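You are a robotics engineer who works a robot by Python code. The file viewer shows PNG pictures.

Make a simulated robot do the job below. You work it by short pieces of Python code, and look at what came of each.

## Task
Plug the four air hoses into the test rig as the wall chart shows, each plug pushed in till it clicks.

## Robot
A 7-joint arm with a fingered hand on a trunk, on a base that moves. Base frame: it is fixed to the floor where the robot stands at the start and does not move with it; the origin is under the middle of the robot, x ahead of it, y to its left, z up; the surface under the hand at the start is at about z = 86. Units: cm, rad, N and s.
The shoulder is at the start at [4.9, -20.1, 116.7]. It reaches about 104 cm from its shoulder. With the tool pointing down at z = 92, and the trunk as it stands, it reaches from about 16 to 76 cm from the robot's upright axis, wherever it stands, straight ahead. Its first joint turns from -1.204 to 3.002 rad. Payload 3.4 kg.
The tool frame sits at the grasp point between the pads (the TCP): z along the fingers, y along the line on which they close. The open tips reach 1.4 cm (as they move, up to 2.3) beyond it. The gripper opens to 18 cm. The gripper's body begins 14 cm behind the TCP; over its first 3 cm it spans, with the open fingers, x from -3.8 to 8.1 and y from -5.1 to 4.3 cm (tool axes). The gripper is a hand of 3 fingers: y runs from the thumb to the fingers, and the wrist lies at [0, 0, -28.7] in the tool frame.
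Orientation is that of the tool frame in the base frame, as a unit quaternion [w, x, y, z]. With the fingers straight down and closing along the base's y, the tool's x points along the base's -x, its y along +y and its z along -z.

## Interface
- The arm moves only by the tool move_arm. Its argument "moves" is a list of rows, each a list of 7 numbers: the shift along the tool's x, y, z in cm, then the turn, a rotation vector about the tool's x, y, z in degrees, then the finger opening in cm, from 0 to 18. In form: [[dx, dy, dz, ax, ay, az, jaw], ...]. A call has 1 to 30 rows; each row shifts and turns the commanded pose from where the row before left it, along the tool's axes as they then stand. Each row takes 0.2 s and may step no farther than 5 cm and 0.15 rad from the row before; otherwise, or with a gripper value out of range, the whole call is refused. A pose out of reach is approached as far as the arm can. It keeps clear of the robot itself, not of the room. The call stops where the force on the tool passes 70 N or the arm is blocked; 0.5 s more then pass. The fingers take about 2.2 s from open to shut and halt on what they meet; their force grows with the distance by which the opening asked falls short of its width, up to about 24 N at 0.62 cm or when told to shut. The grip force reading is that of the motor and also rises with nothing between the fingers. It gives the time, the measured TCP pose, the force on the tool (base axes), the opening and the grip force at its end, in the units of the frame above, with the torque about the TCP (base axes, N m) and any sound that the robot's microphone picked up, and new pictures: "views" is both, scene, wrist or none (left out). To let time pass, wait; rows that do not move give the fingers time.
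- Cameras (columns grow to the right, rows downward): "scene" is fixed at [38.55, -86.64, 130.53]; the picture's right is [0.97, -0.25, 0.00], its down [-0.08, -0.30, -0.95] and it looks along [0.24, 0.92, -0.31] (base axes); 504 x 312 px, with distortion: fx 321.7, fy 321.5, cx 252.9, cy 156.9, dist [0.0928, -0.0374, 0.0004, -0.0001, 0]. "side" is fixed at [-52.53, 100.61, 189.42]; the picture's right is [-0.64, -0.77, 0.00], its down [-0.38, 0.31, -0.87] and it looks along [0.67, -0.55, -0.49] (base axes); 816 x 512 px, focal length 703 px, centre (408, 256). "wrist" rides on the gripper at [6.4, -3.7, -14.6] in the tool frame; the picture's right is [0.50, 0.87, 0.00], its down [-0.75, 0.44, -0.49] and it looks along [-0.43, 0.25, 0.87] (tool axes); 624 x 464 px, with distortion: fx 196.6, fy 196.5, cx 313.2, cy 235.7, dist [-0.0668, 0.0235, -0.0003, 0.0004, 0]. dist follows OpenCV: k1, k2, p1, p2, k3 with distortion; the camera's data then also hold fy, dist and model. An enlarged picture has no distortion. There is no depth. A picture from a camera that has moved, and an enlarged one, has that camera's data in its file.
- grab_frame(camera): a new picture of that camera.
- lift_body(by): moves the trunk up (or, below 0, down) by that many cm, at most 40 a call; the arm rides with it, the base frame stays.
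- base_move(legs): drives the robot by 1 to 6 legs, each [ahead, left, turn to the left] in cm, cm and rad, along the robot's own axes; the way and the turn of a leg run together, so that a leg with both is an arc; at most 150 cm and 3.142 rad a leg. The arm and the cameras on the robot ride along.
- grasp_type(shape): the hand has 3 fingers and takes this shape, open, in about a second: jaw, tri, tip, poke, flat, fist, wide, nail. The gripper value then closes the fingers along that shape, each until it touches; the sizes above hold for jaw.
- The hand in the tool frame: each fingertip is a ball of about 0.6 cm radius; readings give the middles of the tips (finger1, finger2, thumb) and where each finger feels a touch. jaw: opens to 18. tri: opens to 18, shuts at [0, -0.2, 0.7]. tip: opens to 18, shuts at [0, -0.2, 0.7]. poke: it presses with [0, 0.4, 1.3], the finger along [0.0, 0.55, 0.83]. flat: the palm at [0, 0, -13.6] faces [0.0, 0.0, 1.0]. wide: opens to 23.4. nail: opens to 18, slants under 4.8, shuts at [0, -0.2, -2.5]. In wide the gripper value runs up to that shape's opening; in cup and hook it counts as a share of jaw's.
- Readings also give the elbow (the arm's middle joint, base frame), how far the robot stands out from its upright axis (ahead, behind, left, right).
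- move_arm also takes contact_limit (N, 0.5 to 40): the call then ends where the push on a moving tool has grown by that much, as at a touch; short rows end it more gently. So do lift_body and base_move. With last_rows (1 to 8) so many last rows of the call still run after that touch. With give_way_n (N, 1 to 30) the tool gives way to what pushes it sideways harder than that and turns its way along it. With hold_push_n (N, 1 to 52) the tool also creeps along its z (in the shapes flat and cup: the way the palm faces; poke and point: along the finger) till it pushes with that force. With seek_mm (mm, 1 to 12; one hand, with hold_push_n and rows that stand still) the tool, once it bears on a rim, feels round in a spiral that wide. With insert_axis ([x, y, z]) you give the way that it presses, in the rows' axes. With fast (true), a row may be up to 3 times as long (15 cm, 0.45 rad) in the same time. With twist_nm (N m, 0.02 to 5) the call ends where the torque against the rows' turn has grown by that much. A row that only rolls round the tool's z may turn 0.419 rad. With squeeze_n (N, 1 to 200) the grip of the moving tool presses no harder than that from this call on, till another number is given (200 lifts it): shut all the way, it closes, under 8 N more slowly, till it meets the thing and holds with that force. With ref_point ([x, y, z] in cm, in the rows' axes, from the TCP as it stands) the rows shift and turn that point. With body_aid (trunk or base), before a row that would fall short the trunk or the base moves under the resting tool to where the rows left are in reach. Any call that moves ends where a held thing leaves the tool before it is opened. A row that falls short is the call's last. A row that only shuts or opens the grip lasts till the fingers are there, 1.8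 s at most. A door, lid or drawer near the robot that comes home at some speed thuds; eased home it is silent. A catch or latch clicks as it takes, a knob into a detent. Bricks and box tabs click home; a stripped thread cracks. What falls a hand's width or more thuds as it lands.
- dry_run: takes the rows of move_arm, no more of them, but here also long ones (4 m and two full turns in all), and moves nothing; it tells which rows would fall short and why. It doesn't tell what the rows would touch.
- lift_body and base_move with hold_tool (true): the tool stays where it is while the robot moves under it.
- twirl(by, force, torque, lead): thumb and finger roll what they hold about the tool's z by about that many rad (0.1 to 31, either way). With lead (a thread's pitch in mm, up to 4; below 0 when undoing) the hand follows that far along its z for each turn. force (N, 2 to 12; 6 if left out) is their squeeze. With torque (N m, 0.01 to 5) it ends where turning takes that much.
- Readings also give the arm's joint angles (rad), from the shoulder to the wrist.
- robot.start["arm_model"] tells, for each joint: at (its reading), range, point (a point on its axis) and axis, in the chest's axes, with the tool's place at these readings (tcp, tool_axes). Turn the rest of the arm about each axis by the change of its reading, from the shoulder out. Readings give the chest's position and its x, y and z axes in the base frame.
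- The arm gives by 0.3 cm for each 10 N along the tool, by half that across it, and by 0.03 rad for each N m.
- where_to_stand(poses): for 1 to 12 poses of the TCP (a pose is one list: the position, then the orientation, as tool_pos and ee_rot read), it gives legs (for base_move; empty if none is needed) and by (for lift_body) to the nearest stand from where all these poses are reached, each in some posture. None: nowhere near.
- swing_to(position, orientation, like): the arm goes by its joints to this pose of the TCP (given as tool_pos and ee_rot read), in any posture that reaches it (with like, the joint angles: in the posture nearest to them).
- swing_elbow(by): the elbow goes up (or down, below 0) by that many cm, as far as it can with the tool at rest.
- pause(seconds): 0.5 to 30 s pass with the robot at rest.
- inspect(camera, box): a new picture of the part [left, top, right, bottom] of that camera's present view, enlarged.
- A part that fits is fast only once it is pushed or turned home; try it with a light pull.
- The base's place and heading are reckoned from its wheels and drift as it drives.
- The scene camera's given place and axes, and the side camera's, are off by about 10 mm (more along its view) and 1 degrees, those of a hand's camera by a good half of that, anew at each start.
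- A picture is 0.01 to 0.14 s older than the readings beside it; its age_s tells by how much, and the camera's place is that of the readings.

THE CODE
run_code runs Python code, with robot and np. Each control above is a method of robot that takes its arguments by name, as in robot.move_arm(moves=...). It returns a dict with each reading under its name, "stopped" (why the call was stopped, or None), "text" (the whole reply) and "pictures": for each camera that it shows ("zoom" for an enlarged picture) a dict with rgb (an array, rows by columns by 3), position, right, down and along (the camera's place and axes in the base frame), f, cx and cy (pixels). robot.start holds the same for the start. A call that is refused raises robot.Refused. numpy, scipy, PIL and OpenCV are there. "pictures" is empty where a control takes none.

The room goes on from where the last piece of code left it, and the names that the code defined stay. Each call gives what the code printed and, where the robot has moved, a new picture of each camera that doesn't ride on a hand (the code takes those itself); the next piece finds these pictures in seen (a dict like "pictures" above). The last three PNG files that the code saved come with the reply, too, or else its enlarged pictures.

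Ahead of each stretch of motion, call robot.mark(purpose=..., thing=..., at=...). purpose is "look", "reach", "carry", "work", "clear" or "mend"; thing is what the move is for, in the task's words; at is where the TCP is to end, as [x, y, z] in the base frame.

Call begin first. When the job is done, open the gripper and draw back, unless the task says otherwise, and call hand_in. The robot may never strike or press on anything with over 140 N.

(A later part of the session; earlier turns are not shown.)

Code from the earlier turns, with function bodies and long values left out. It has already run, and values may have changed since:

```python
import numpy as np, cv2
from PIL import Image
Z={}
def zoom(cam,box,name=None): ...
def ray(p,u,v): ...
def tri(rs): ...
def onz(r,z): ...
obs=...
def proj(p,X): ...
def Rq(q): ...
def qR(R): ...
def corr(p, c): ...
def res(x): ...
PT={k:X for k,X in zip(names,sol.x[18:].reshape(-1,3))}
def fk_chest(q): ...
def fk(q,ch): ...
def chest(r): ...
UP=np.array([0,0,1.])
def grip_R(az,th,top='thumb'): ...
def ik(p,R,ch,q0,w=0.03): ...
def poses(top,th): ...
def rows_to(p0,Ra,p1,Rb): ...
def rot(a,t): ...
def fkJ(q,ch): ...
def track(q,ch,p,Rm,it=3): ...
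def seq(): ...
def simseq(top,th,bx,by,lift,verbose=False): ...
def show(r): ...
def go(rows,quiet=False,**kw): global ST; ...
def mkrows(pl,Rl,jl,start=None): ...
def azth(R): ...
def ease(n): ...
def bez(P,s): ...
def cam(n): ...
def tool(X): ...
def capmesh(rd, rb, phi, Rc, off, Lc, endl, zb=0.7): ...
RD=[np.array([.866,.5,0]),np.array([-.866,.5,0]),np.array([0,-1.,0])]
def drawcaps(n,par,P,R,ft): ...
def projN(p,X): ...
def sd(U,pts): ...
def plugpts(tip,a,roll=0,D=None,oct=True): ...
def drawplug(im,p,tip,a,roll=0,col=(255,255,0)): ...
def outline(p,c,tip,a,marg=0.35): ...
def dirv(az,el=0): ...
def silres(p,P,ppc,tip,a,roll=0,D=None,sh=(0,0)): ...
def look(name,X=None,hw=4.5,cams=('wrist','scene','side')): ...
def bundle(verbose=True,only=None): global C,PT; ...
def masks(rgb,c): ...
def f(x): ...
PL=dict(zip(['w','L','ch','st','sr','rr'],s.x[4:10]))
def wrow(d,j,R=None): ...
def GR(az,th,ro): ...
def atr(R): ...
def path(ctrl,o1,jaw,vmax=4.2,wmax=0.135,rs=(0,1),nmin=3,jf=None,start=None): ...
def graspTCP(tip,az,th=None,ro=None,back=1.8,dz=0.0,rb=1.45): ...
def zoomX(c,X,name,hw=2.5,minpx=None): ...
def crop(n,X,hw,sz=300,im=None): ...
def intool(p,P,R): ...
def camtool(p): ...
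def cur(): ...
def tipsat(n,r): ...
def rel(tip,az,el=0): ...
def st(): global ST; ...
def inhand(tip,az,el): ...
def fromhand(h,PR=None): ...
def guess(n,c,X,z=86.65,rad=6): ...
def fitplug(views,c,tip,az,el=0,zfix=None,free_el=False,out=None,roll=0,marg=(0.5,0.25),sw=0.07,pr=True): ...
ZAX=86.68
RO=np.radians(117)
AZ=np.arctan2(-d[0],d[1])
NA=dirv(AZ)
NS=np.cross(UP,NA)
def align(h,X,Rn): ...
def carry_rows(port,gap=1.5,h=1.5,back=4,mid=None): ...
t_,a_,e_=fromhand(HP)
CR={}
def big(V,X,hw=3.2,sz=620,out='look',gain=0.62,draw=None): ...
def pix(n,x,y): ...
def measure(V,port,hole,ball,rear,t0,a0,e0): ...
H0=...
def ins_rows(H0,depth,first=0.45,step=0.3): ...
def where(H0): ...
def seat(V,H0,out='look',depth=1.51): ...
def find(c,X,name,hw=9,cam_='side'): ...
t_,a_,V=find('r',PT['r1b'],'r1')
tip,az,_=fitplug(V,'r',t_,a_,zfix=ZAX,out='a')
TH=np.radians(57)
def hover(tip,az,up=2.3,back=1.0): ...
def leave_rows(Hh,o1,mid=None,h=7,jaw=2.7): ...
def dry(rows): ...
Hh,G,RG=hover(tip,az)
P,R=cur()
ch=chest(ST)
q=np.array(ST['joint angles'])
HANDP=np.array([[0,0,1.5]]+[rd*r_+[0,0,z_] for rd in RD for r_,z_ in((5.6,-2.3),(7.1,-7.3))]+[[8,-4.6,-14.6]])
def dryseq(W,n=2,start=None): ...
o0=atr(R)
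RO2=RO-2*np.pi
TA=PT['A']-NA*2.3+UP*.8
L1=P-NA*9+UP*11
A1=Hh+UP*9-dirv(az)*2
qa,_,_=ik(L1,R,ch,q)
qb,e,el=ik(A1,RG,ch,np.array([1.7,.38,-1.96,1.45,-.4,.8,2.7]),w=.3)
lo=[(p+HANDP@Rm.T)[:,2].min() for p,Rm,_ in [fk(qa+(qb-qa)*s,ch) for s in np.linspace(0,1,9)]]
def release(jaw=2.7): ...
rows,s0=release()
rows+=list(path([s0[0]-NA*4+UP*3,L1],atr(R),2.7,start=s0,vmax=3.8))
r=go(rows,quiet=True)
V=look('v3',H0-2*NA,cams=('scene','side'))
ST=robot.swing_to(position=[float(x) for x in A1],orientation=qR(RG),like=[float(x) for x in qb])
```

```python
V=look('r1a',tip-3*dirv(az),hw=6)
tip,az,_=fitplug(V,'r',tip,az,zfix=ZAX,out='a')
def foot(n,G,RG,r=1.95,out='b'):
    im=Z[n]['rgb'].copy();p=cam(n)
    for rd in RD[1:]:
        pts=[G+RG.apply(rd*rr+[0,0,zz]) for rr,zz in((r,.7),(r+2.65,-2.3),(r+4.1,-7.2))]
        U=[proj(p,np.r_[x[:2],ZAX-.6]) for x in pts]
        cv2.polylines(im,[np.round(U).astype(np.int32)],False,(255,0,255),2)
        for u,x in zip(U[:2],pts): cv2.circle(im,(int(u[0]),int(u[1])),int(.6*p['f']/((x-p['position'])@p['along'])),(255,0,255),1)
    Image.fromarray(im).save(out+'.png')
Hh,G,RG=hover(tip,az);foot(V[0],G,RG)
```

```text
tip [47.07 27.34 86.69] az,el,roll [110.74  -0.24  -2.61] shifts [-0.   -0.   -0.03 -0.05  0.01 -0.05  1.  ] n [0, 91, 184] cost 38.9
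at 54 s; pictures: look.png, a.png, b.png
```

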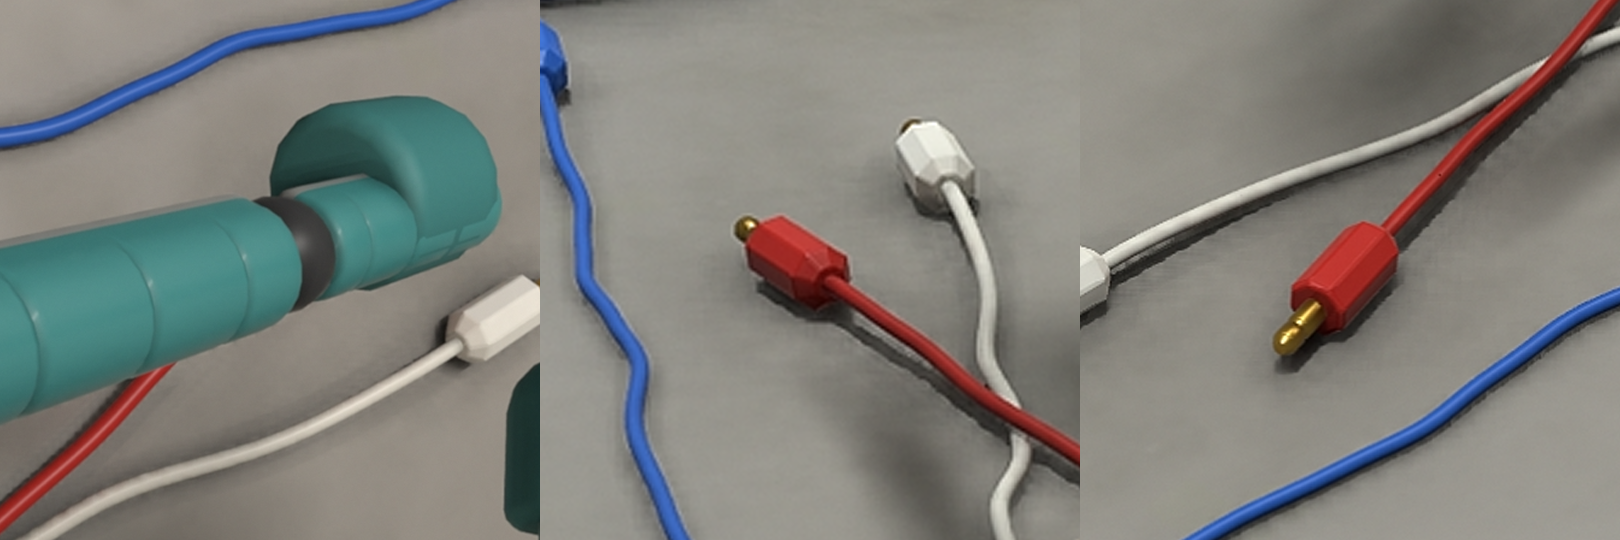

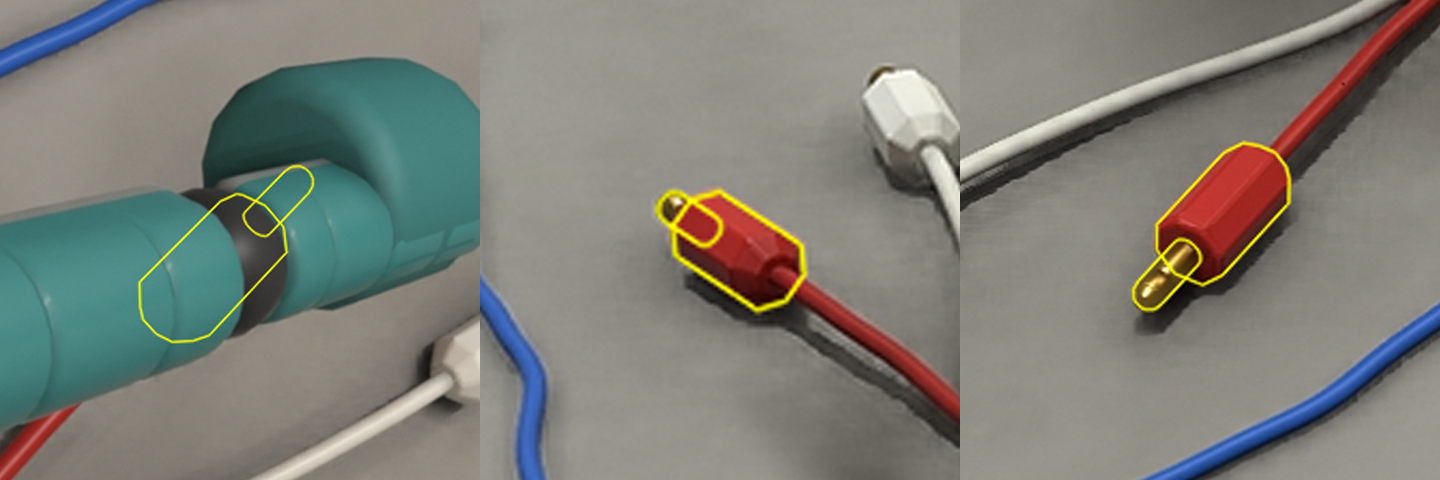

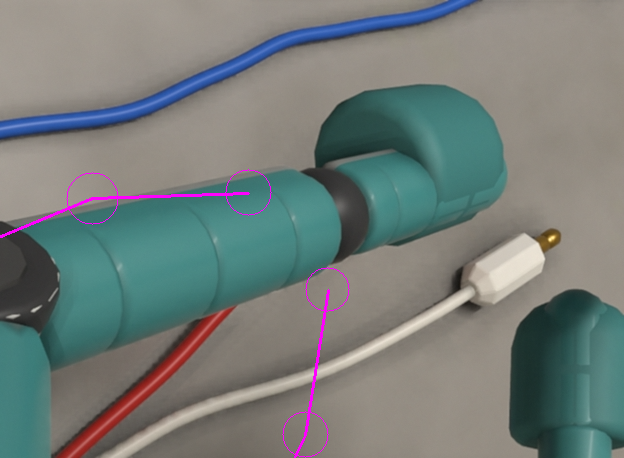

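```python
print(proj(cam('r1awrist'),PT['w1tip']),proj(cam('r1awrist'),PT['w1b']))
full=robot.grab_frame(camera='wrist')['pictures']['wrist'];Image.fromarray(full['rgb']).save('b.png')
VV=[]
for k in ['OUT','IN','A','B','b1tip']:
    n=zoomX('wrist',PT[k],'r1a'+k)
    if n: VV.append((n,k))
ims=[]
for i,(n,k) in enumerate(VV):
    im,u,kk=crop(n,PT[k],2.0,360);CR[n]=(u,kk,360,i);cv2.drawMarker(im,(180,180),(255,0,255),cv2.MARKER_CROSS,10);ims.append(im)
print(VV);Image.fromarray(np.hstack(ims)).save('a.png')
```

```text
[560.19 237.45] [506.34 273.36]
[('r1aOUT', 'OUT'), ('r1aIN', 'IN'), ('r1aA', 'A'), ('r1ab1tip', 'b1tip')]
at 54 s; pictures: b.png, a.png
```

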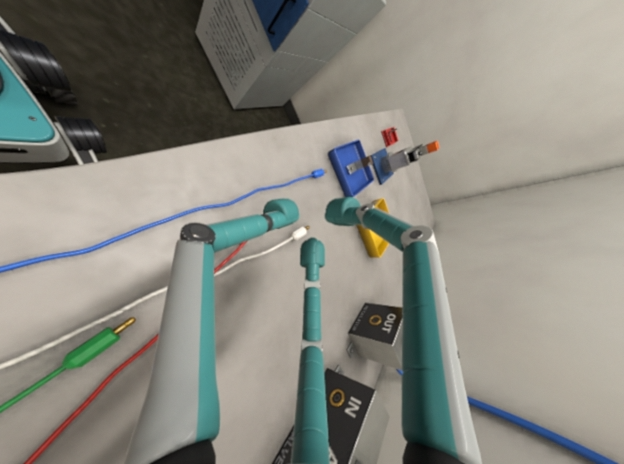

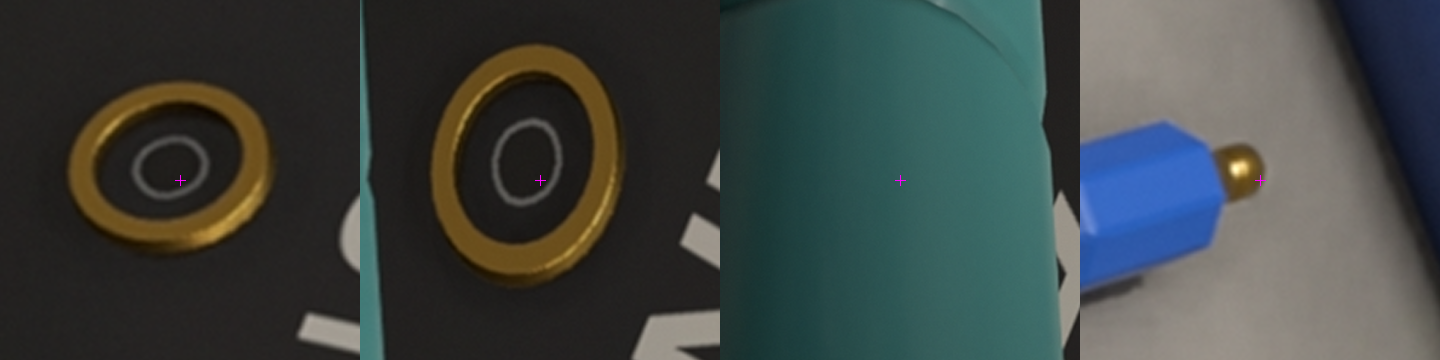

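```python
obs['OUT']+=[('r1aOUT',*pix('r1aOUT',170,167))];obs['IN']+=[('r1aIN',*pix('r1aIN',527,161))]
obs['w1tip']+=[('r1awrist',558,235)]
ZAX_=ZAX;ZAX=86.62;bundle(only=['OUT','IN','A','B','C','UP','DOWN','BLOW','w1tip','w1b']);ZAX=ZAX_
tip,az,_=fitplug(V[1:],'r',tip,az,zfix=ZAX)
TH=np.radians(56.5)
Hh,G,RG=hover(tip,az,up=2.0,back=.3)
robot.mark(purpose='reach',thing='red hose plug (left end)',at=[float(x) for x in G])
r=go(path([Hh+UP*2-dirv(az)*.5,Hh],[az,TH,RO],2.7,vmax=3),quiet=True);print(r['stopped'],cur()[0],Hh,r['joint angles'])
V=look('r1b',tip-2*dirv(az));tip,az,_=fitplug(V,'r',tip,az,zfix=ZAX,out='a');rel(tip,az)
```

```text
[[ 0.49  0.3   0.67 -0.23  0.99  0.23]
 [-0.29 -0.26 -0.67 -0.14 -0.19  0.09]
 [-0.   -0.35 -0.63 -0.63  0.39 -0.37]] 21.811043430475674
OUT [73.8  37.88 90.46] [0.2 0.4 0.2 0.5]
IN [75.93 22.52 90.45] [0.6 0.3 0.5 1.2]
A [76.82 16.59 90.46] [0.1 0.7 0.8]
B [77.54 11.15 90.45] [0. 0.]
C [78.31  5.68 90.45] [0.3 0.1 0.6]
UP [80.34 -8.7  90.45] [0.6 0.1 0.6]
DOWN [ 81.21 -14.64  90.45] [0.4 0.5 0.9]
BLOW [ 83.13 -28.46  90.46] [0.3 0.4 2.7 2.6 0.5]
w1tip [51.39 32.96 86.71] [0.2 1.3 0.4]
w1b [51.58 30.19 86.77] [0.5 1.6 1.2]
[('sH', array([-3., -3.])), ('sH', array([ 4., -2.])), ('sH', array([-1.,  0.])), ('cH', array([-1.,  2.])), ('cH', array([-1.,  1.])), ('wF', array([-1.,  2.])), ('w1', array([ 1., -2.])), ('t1w2', array([2., 2.])), ('t1w2', array([1., 1.])), ('t1scene', array([-0., -5.])), ('t4f', array([-1., -2.])), ('t4f', array([-5., -2.])), ('t4f', array([-0., -1.]))]
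tip [46.91 27.35 86.69] az,el,roll [110.95  -0.22  -2.64] shifts [-0.04 -0.05  0.01 -0.06  1.  ] n [90, 184] cost 38.9
None [48.62 23.74 89.74] [48.37 23.63 89.7 ] [1.639, 0.339, -1.986, 1.487, -0.4, 0.7, 2.679]
tip [47.   27.31 86.71] az,el,roll [110.77   0.03  -2.21] shifts [ 0.05  0.09 -0.22 -0.15  0.03  0.01  0.99] n [139, 39, 186] cost 56.1
tips vs plug face (fwd,left,up): [array([-0.72, -0.34,  4.34]), array([-2.25, -1.89,  1.69]), array([-2.31,  1.6 ,  1.93])]
at 56 s; pictures: scene, side, look.png, a.png
```

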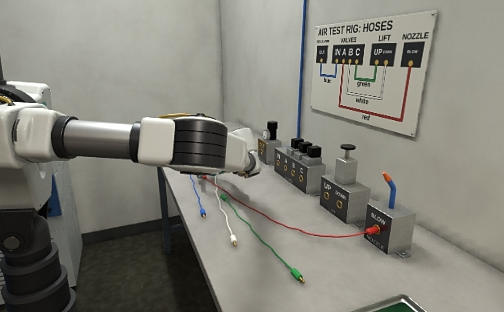

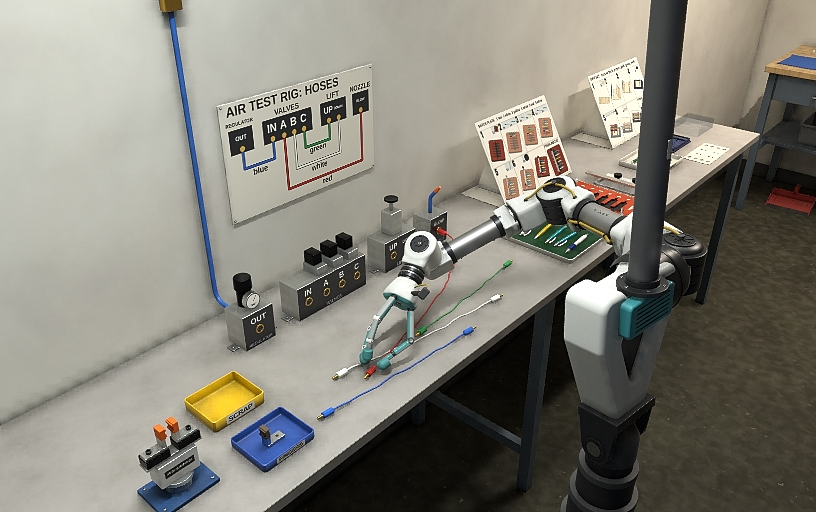

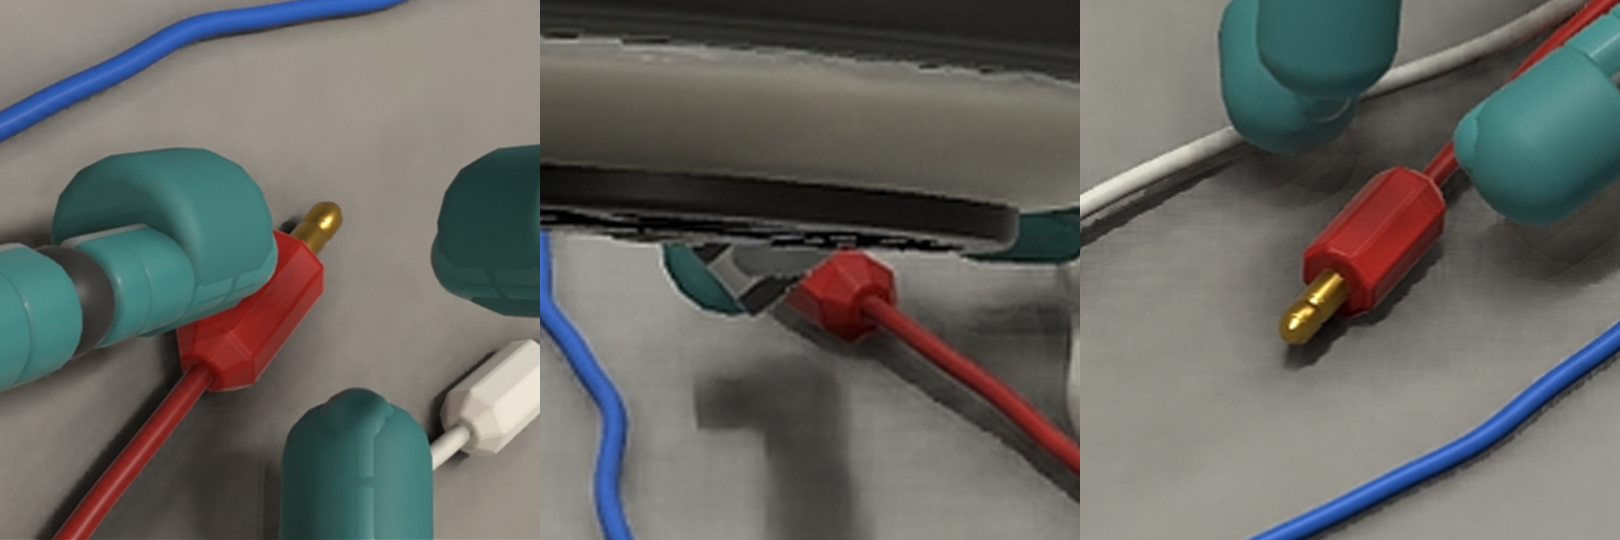

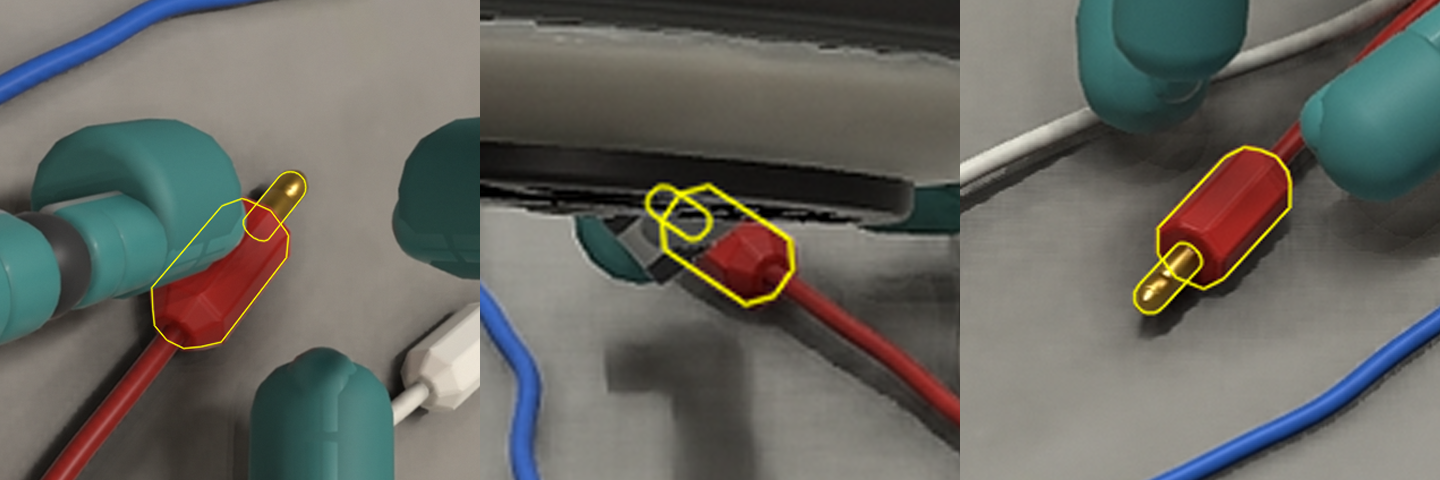

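```python
tip,az,_=fitplug([V[0],V[2]],'r',tip,az,zfix=ZAX,sw=0.02)
def descend(tip,az,back=1.92):
    global G,RG
    G,RG=graspTCP(tip,az,dz=0.08,rb=1.3,back=back)
    rows=list(path([G+UP*.7,G],[az,TH,RO],2.7,vmax=0.9,rs=(0,.6)))
    rows+=[wrow(-UP*.17,2.1,RG),wrow(-UP*.05,2.1,RG)]
    r=go(rows,quiet=True);print('down',r['stopped'],cur()[0],G,'F',r['contact_force'],r['finger_gap']);rel(tip,az)
    return r['contact_force'][2]
def close(tip,az,Fz):
    dz=float(np.clip((Fz-5.5)*0.03,-.25,.2))
    r=go([wrow(UP*dz,0),wrow([0,0,0],0),wrow([0,0,0],0),wrow([0,0,0],0)],squeeze_n=6,quiet=True)
    print('shut',r['stopped'],'F',r['contact_force'],'gap',r['finger_gap'],r['finger_force'],r['fingertips']);rel(tip,az)
Fz=descend(tip,az)
```

```text
tip [47.1  27.35 86.7 ] az,el,roll [110.86  -0.06   7.51] shifts [0.01 0.   0.13 0.03 0.99] n [137, 188] cost 18.6
down None [48.32 23.67 87.46] [48.43 23.94 87.71] F [-0.3, -0.6, 2.3] 1.83
tips vs plug face (fwd,left,up): [array([-1.44,  0.12,  1.27]), array([-2.13, -0.95,  0.06]), array([-2.26,  1.47, -0.09])]
touch: [None, array([-2.16, -0.44, -0.09]), array([-2.06,  1.1 , -0.37])]
at 58 s; pictures: scene, side
```

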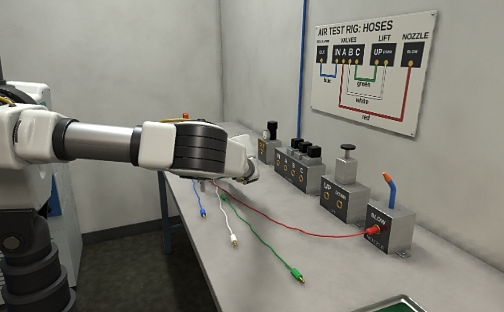

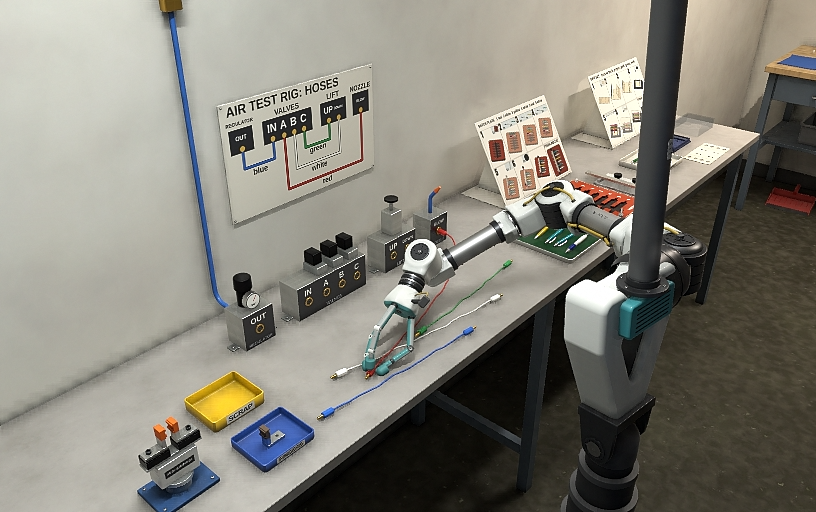

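```python
print(ST['text'])
V=look('r1c',tip-2*dirv(az),cams=('wrist','side'));tip2,az2,el2=fitplug(V,'r',tip,az,free_el=True,out='a',sw=0.02);rel(tip2,az2,el2)
```

```text
time_s: 57.5
tool_pos: [48.35, 23.69, 87.59]
ee_rot: [-0.314, 0.318, 0.823, 0.35]
contact_force: [-0.3, -0.6, 2.3]
torque: [-0.04, -0.02, 0.01]
finger_gap: 1.83
finger_force: 2.0
shape: jaw
fingertips: [[0.81, 0.47, 0.49], [-0.92, 0.8, 0.6], [0.0, -1.45, 0.57]]
touch: [-, [-0.81, 0.28, 0.65], [-0.27, -1.17, 0.89]]
joint angles: [1.613, 0.332, -2.004, 1.477, -0.41, 0.681, 2.667]
elbow: [42.05, -30.01, 113.73]
joints allow a turn about the tool's z of: [1.047, -6.109]
trunk travel left (down, up): [-27.6, 26.7]
robot x, y, heading: [0.08, 0.1, 0.001]
stands out: [63.4, 25.5, 25.4, 38.4]
chest position: [3.18, -0.38, 117.15]
chest axes: [[0.9954, 0.0002, -0.0961], [0.0, 1.0, 0.0027], [0.0961, -0.0027, 0.9954]]
tip [46.71 27.18 86.73] az,el,roll [114.87   1.15  12.64] shifts [ 0.   -0.    0.    0.04  1.04] n [195, 129] cost 34.6
tips vs plug face (fwd,left,up): [array([-1.42, -0.1 ,  1.32]), array([-2.2 , -1.13,  0.12]), array([-2.17,  1.3 , -0.03])]
touch: [None, array([-2.2 , -0.61, -0.02]), array([-2.  ,  0.92, -0.3 ])]
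at 58 s; pictures: look.png, a.png
```

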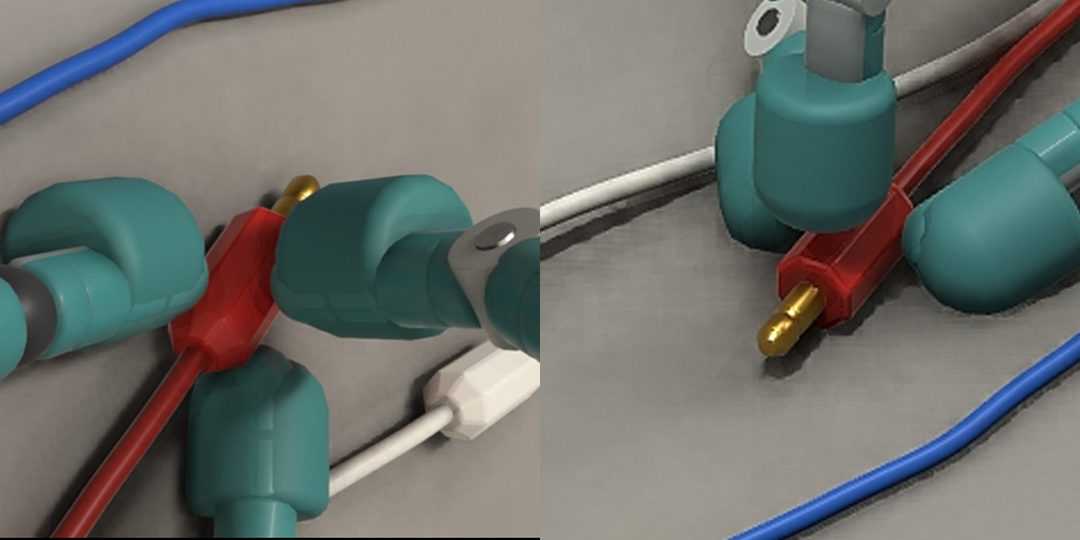

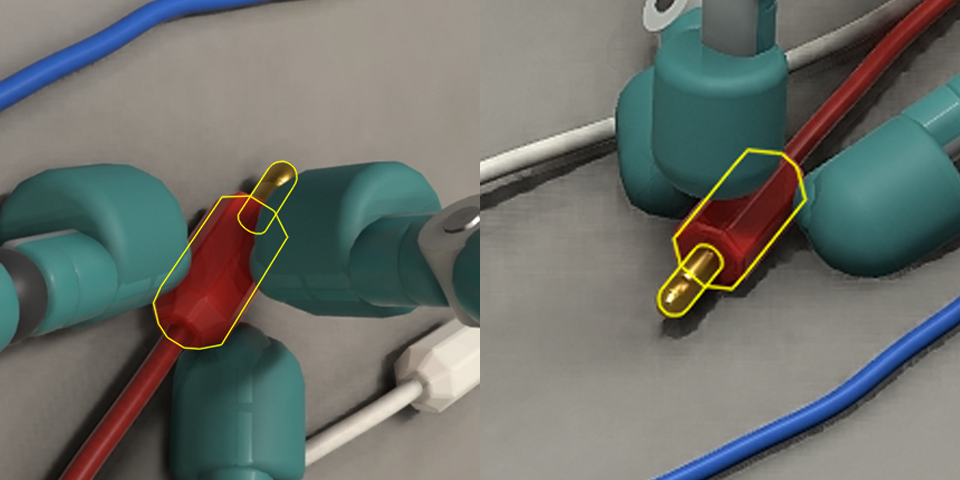

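```python
def overlay(V,tip,az,el=0,out='a'):
    P,R=cur();a=dirv(az,el)
    def dr(im,p,n):
        drawplug(im,p,tip,a)
        for t in ST['fingertips']:
            X=P+R.apply(t);u=proj(p,X);cv2.circle(im,(int(u[0]),int(u[1])),int(p['f']*.55/((X-p['position'])@p['along'])),(255,0,255),1)
        s_=np.cross(UP,a)
        for d in (PL['L'],1.9):
            U=[proj(p,tip-a*(PL['st']+d)+s_*k*1.1) for k in (-1,1)];cv2.line(im,*[tuple(int(x) for x in u) for u in U],(255,255,255) if d>2 else (0,255,0),1)
    big(V,tip-2.8*a,hw=2.8,out=out,draw=dr,gain=.8)
overlay(V,tip2,az2,el2)
```

```text
at 58 s; pictures: a.png
```

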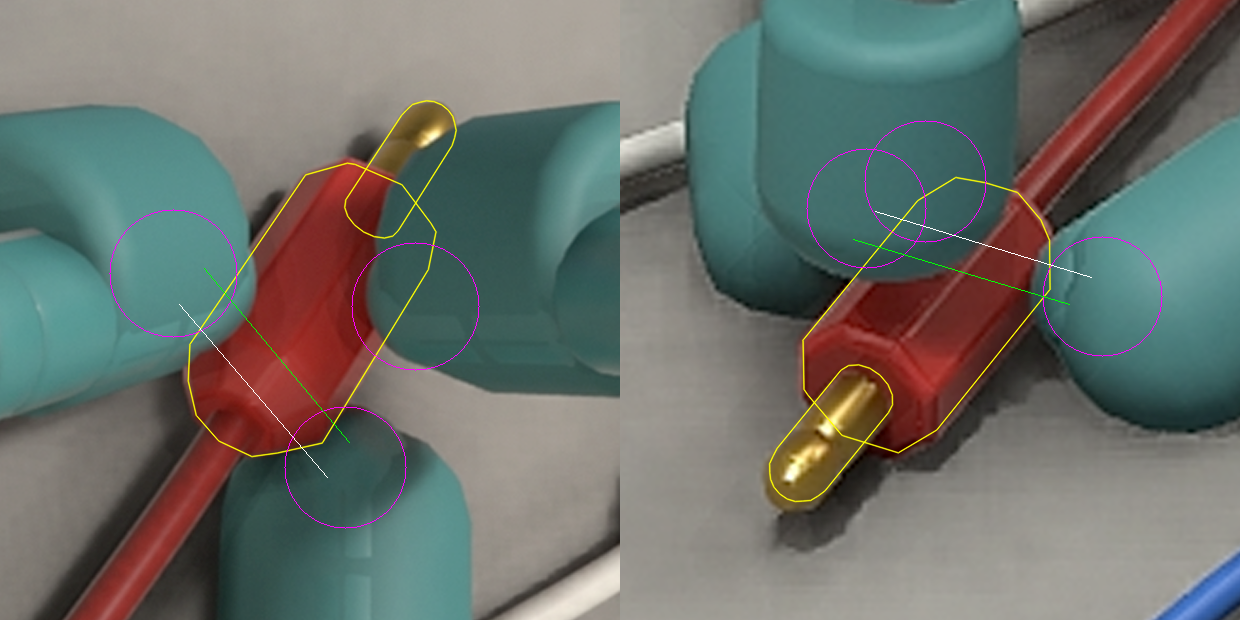

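```python
close(tip2,az2,4.0)
tip3,az3,el3=fitplug(look('r1d',tip2-2*dirv(az2),cams=('wrist','side')),'r',tip2,az2,free_el=True,sw=0.02);rel(tip3,az3,el3)
HP=inhand(tip3,az3,el3);print(HP)
def lift(c,name,thing,cams=('wrist','scene','side')):
    global HP
    P,R=cur();robot.mark(purpose='carry',thing=thing,at=[float(x) for x in P+UP*2.7])
    r=go([wrow(UP*.4,0),wrow(UP*.7,0),wrow(UP*.9,0),wrow(UP*.7,0)],quiet=True);print('lift',r['stopped'],r['finger_gap'],r['finger_force'],r['fingertips'])
    t_,a_,e_=fromhand(HP);V=look(name,t_-2*dirv(a_),cams=cams)
    t,a,e=fitplug(V,c,t_,a_,e_,free_el=True,out='a',sw=0.02);HP=inhand(t,a,e);print(HP);rel(t,a,e)
if ST['finger_force']>4 and ST['finger_gap']>.6: lift('r','r1e','red hose plug to A',cams=('wrist','side'))
```

```text
shut None F [-0.8, -1.4, 4.1] gap 1.42 6.1 [[0.74, 0.42, 0.55], [-0.82, 0.78, 0.68], [0.01, -1.18, 0.6]]
tips vs plug face (fwd,left,up): [array([-1.3 , -0.19,  1.15]), array([-1.95, -1.17,  0.05]), array([-1.95,  0.96, -0.03])]
touch: [array([-1.19, -0.27,  0.68]), array([-1.94, -0.83,  0.01]), array([-1.77,  0.53, -0.17])]
tip [46.73 27.27 86.82] az,el,roll [115.34  -0.41   8.8 ] shifts [0.   0.   0.05 0.12 1.02] n [170, 132] cost 34.0
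tips vs plug face (fwd,left,up): [array([-1.38, -0.11,  1.03]), array([-2.03, -1.09, -0.07]), array([-2.01,  1.04, -0.14])]
touch: [array([-1.27, -0.19,  0.57]), array([-2.02, -0.74, -0.11]), array([-1.84,  0.61, -0.28])]
(array([1.54, 0.45, 3.52]), array([0.52, 0.18, 0.83]))
lift None 1.38 6.0 [[0.67, 0.32, 0.44], [-0.82, 0.78, 0.68], [0.01, -1.18, 0.6]]
tip [46.87 27.38 89.32] az,el,roll [117.03   0.14  16.06] shifts [0.01 0.   0.13 0.14 1.04] n [168, 119] cost 33.9
(array([1.4 , 0.42, 3.75]), array([0.54, 0.15, 0.82]))
tips vs plug face (fwd,left,up): [array([-1.63,  0.09,  1.27]), array([-2.17, -0.94,  0.2 ]), array([-2.09,  1.19,  0.13])]
touch: [array([-1.62,  0.07,  0.61]), array([-2.15, -0.53,  0.12]), array([-2.04,  0.7 ,  0.06])]
at 60 s; pictures: scene, side, look.png, a.png
```

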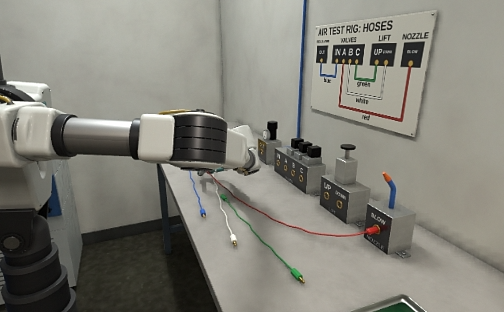

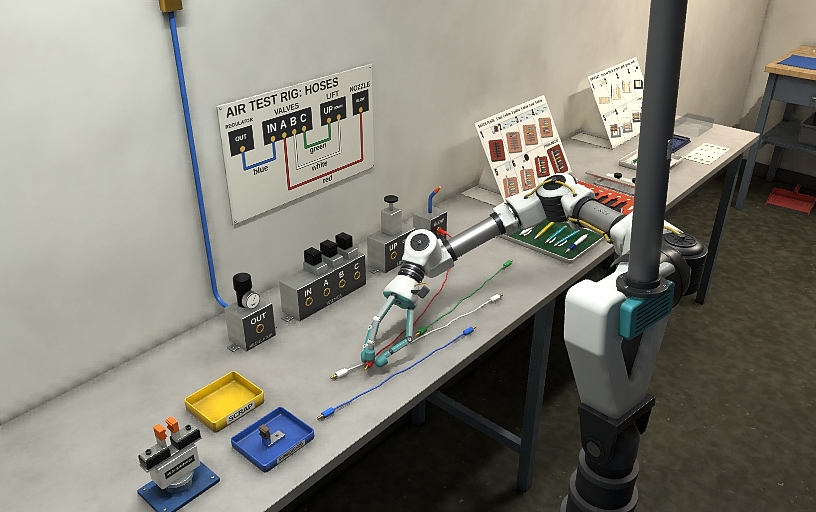

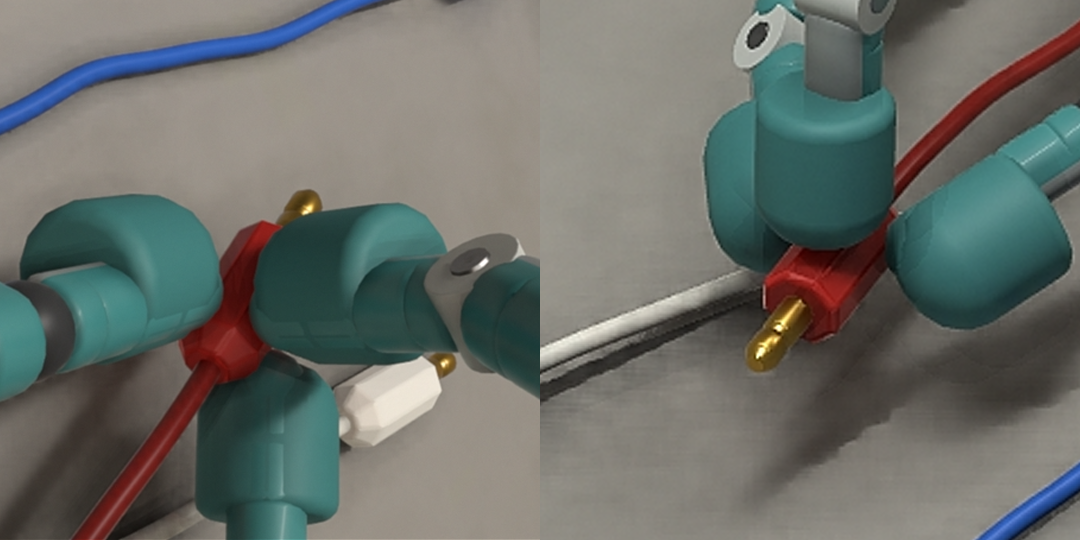

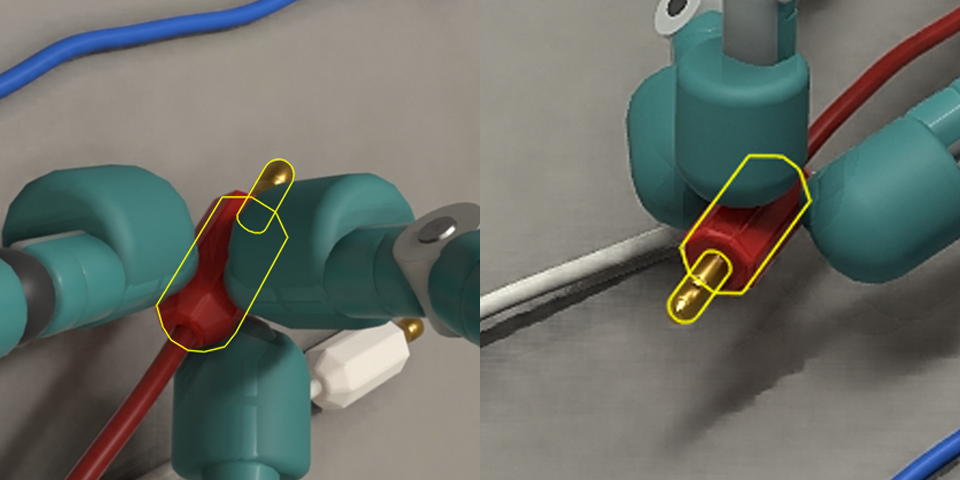

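```python
def carry(port,thing,name,h=3,back=5,mid=None,test=True):
    global V,t_,a_,e_
    rows,T,RT=carry_rows(port,h=h,back=back,mid=mid)
    txt=robot.dry_run(moves=[list(map(float,w)) for w in rows[:30]])['text'];print(len(rows),T,np.degrees(atr(RT)),txt.split('\n')[0])
    if not txt.startswith('every') or len(rows)>30: return False
    robot.mark(purpose='carry',thing=thing,at=[float(x) for x in T])
    r=go(rows,quiet=True);print(r['stopped'],cur()[0],r['contact_force'],'gap',r['finger_gap'],r['finger_force'],r['fingertips'],r['joint angles'],r['elbow'])
    t_,a_,e_=fromhand(HP);V=look(name,t_-.8*dirv(a_));big(V,t_-1.3*dirv(a_),hw=3.6);return True
carry('A','red hose plug to A','r1f')
```

```text
23 [71.43 16.01 91.36] [  1.59  56.1  117.03] every row is in reach
None [71.4  15.86 91.38] [0.2, -0.1, 0.0] gap 1.23 4.4 [[0.62, 0.38, 0.65], [-0.92, 0.77, 0.69], [0.03, -1.33, 0.68]] [1.307, 0.089, -1.58, 1.676, 0.222, -1.56, 2.663] [40.88, -20.41, 103.05]
at 65 s; pictures: scene, side, look.png
```

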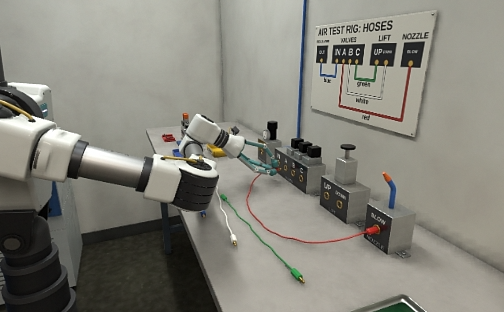

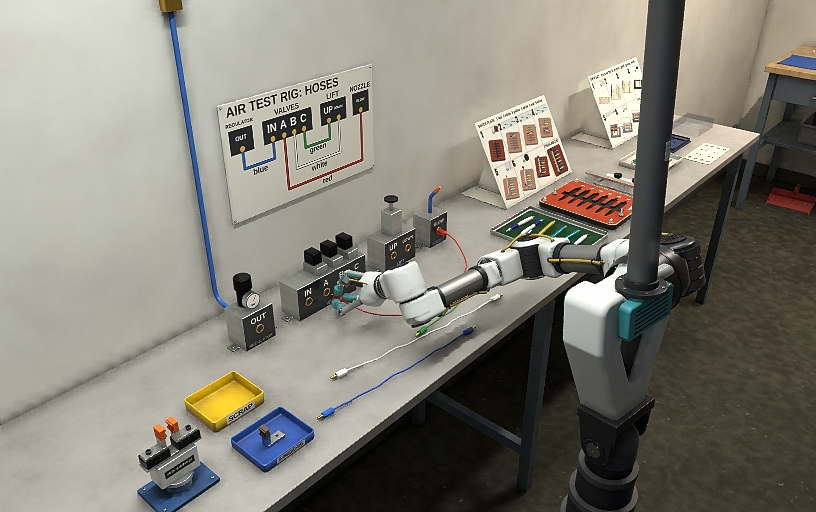

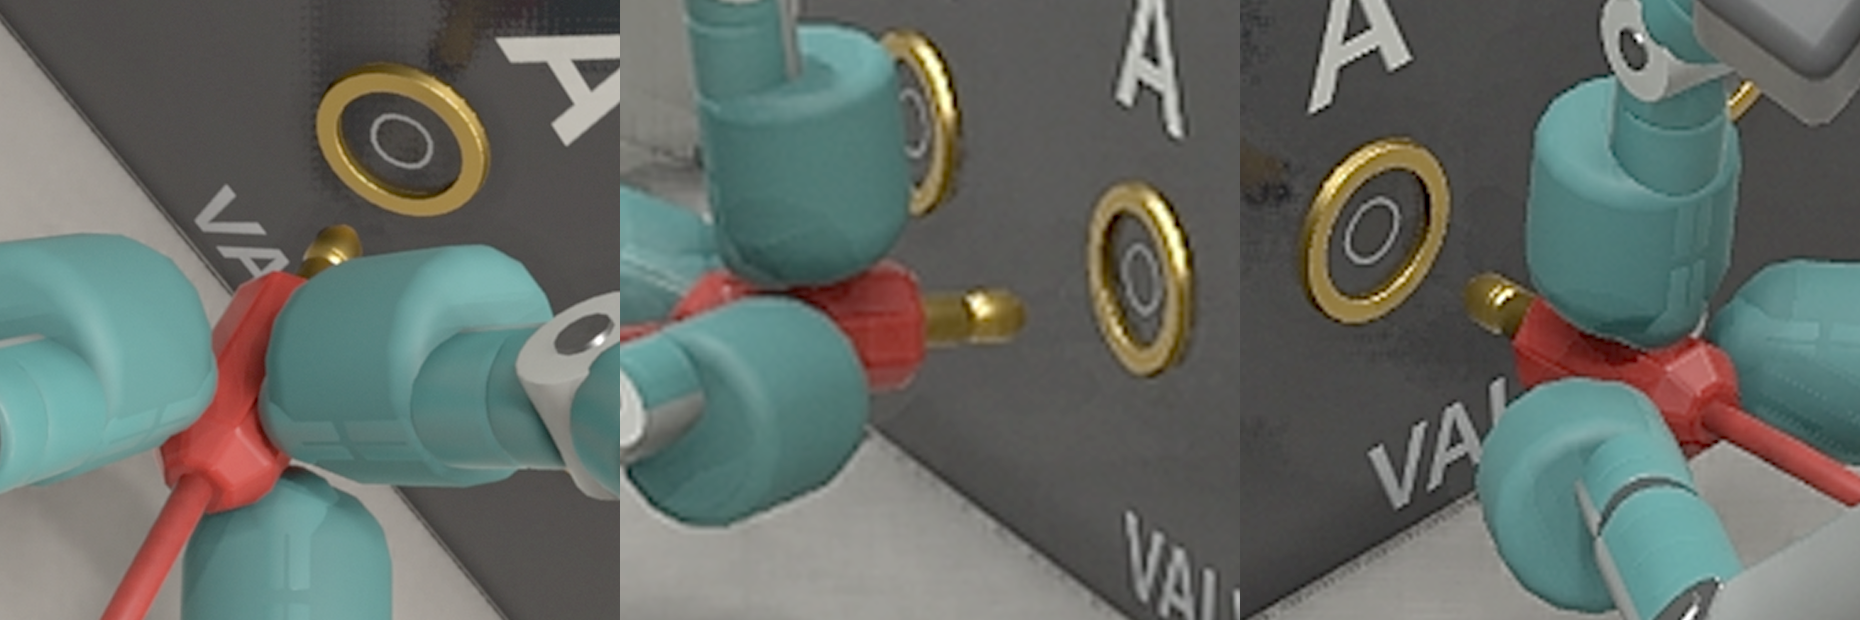

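```python
H0,tip2,az2,el2=measure(V,'A',[(401,141),(1140,279),(1372,230)],[(336,251),(1001,314),(1489,298)],[(197,490),None,(1712,414)],t_,a_,e_)
HP=inhand(tip2,az2,el2);print(HP);rel(tip2,az2,el2)
```

```text
hole [76.85 16.6  90.51] vs [76.82 16.59 90.46] view shifts [array([ 0.11, -0.04]), array([-0.05,  0.06]), array([-0.01,  0.05])] cost 1.9
tip - hole (fwd,left,up) [-1.61 -0.1  -0.17] yaw,pitch [-1.49 -1.83]
(array([1.27, 0.3 , 3.82]), array([0.5 , 0.16, 0.85]))
tips vs plug face (fwd,left,up): [array([-1.49, -0.12,  1.2 ]), array([-2.17, -1.11,  0.16]), array([-2.04,  1.19,  0.07])]
touch: [array([-1.6 , -0.14,  0.71]), array([-2.12, -0.79,  0.13]), array([-2.09,  0.65,  0.01])]
at 65 s; pictures: a.png
```

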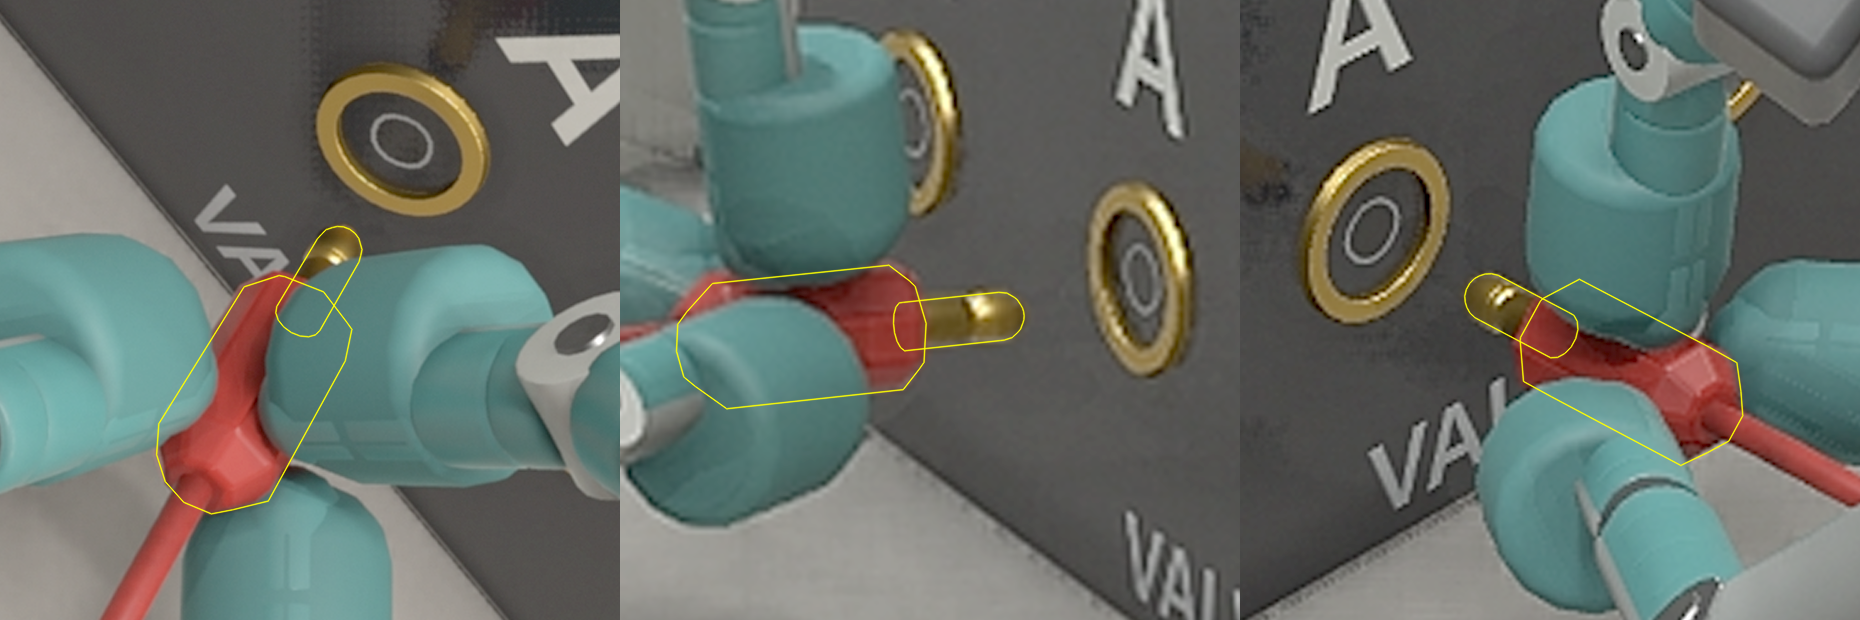

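```python
def enter(H0,thing,name,depth=0.9):
    global V
    rows,T=ins_rows(H0,depth)
    robot.mark(purpose='work',thing=thing,at=[float(x) for x in T+NA*(1.5-depth)])
    r=go(rows,contact_limit=5,quiet=True);print(r['stopped'],r.get('heard'),'gap',r['finger_gap'],r['finger_force'],r['fingertips']);where(H0)
    V=look(name,H0-2*NA);big(V,H0-1.6*NA,hw=3.2,draw=lambda im,p,n:drawplug(im,p,H0+NA*depth,NA))
enter(H0,'push red plug into A','r1g')
```

```text
None None gap 1.29 5.9 [[0.48, 0.28, 0.49], [-0.92, 0.77, 0.69], [-0.01, -1.17, 0.67]]
stem tip by the hand (fwd,left,up) [0.61 0.19 0.05] force [-4.6   0.33  0.5 ]
at 67 s; pictures: scene, side, look.png
```

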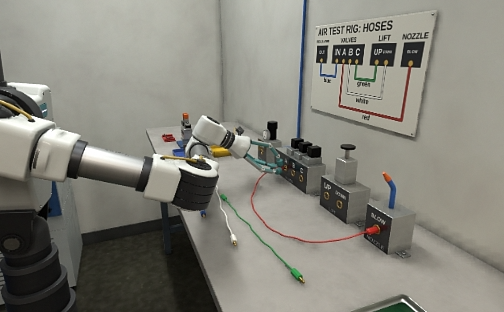

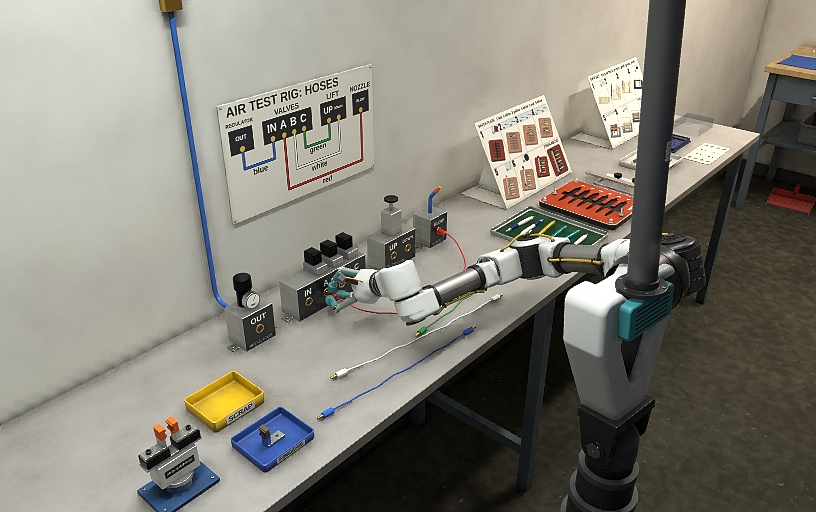

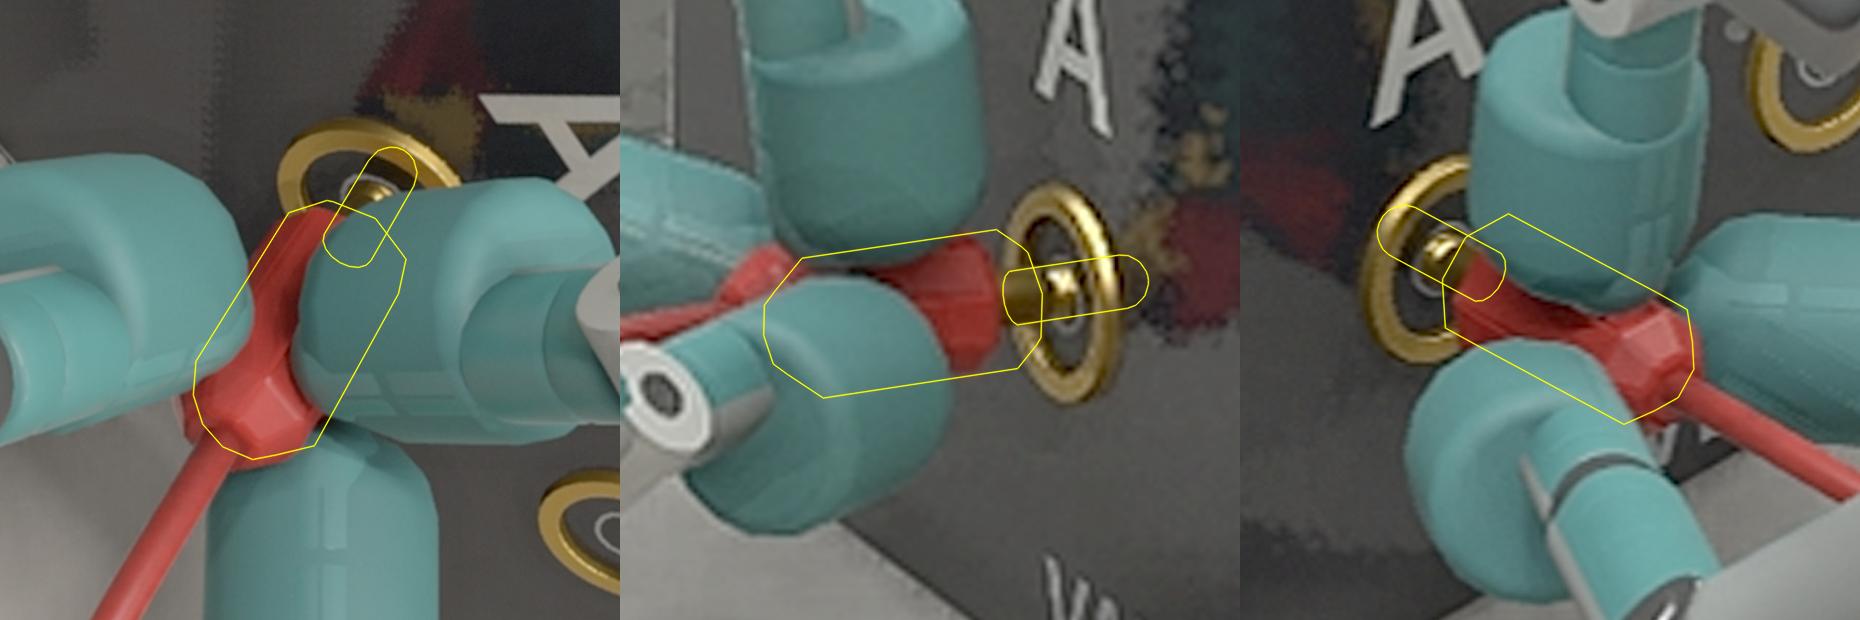

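```python
def push(H0,name,dist,lim=16,sq=12,side=0.,up=0.,n=None):
    global V
    P,R=cur();n=n or int(np.ceil(dist/.17))
    r=go([wrow((NA*dist+NS*side+UP*up)/n,0,R)]*n,contact_limit=lim,squeeze_n=sq,quiet=True)
    print(r['stopped'],'heard',r.get('heard'),'gap',r['finger_gap'],r['finger_force'],r['fingertips']);where(H0);rel(H0+NA*1.51,AZ)
    V=look(name,H0-2*NA);seat(V,H0);return r
r=push(H0,'r1h',1.15,side=-.1,up=-.1)
```

```text
None heard None gap 0.26 6.2 [[0.81, 0.41, 0.83], [-0.27, 0.83, 0.84], [0.03, -0.98, 0.85]]
stem tip by the hand (fwd,left,up) [1.96 0.25 0.29] force [-2.49 -0.46  4.9 ]
tips vs plug face (fwd,left,up): [array([-0.79,  0.16,  1.56]), array([-1.25, -0.67,  0.89]), array([-1.4 ,  1.1 ,  0.42])]
touch: [None, array([-0.78, -0.53,  0.28]), array([-1.46,  0.68,  0.08])]
at 69 s; pictures: scene, side, look.png
```

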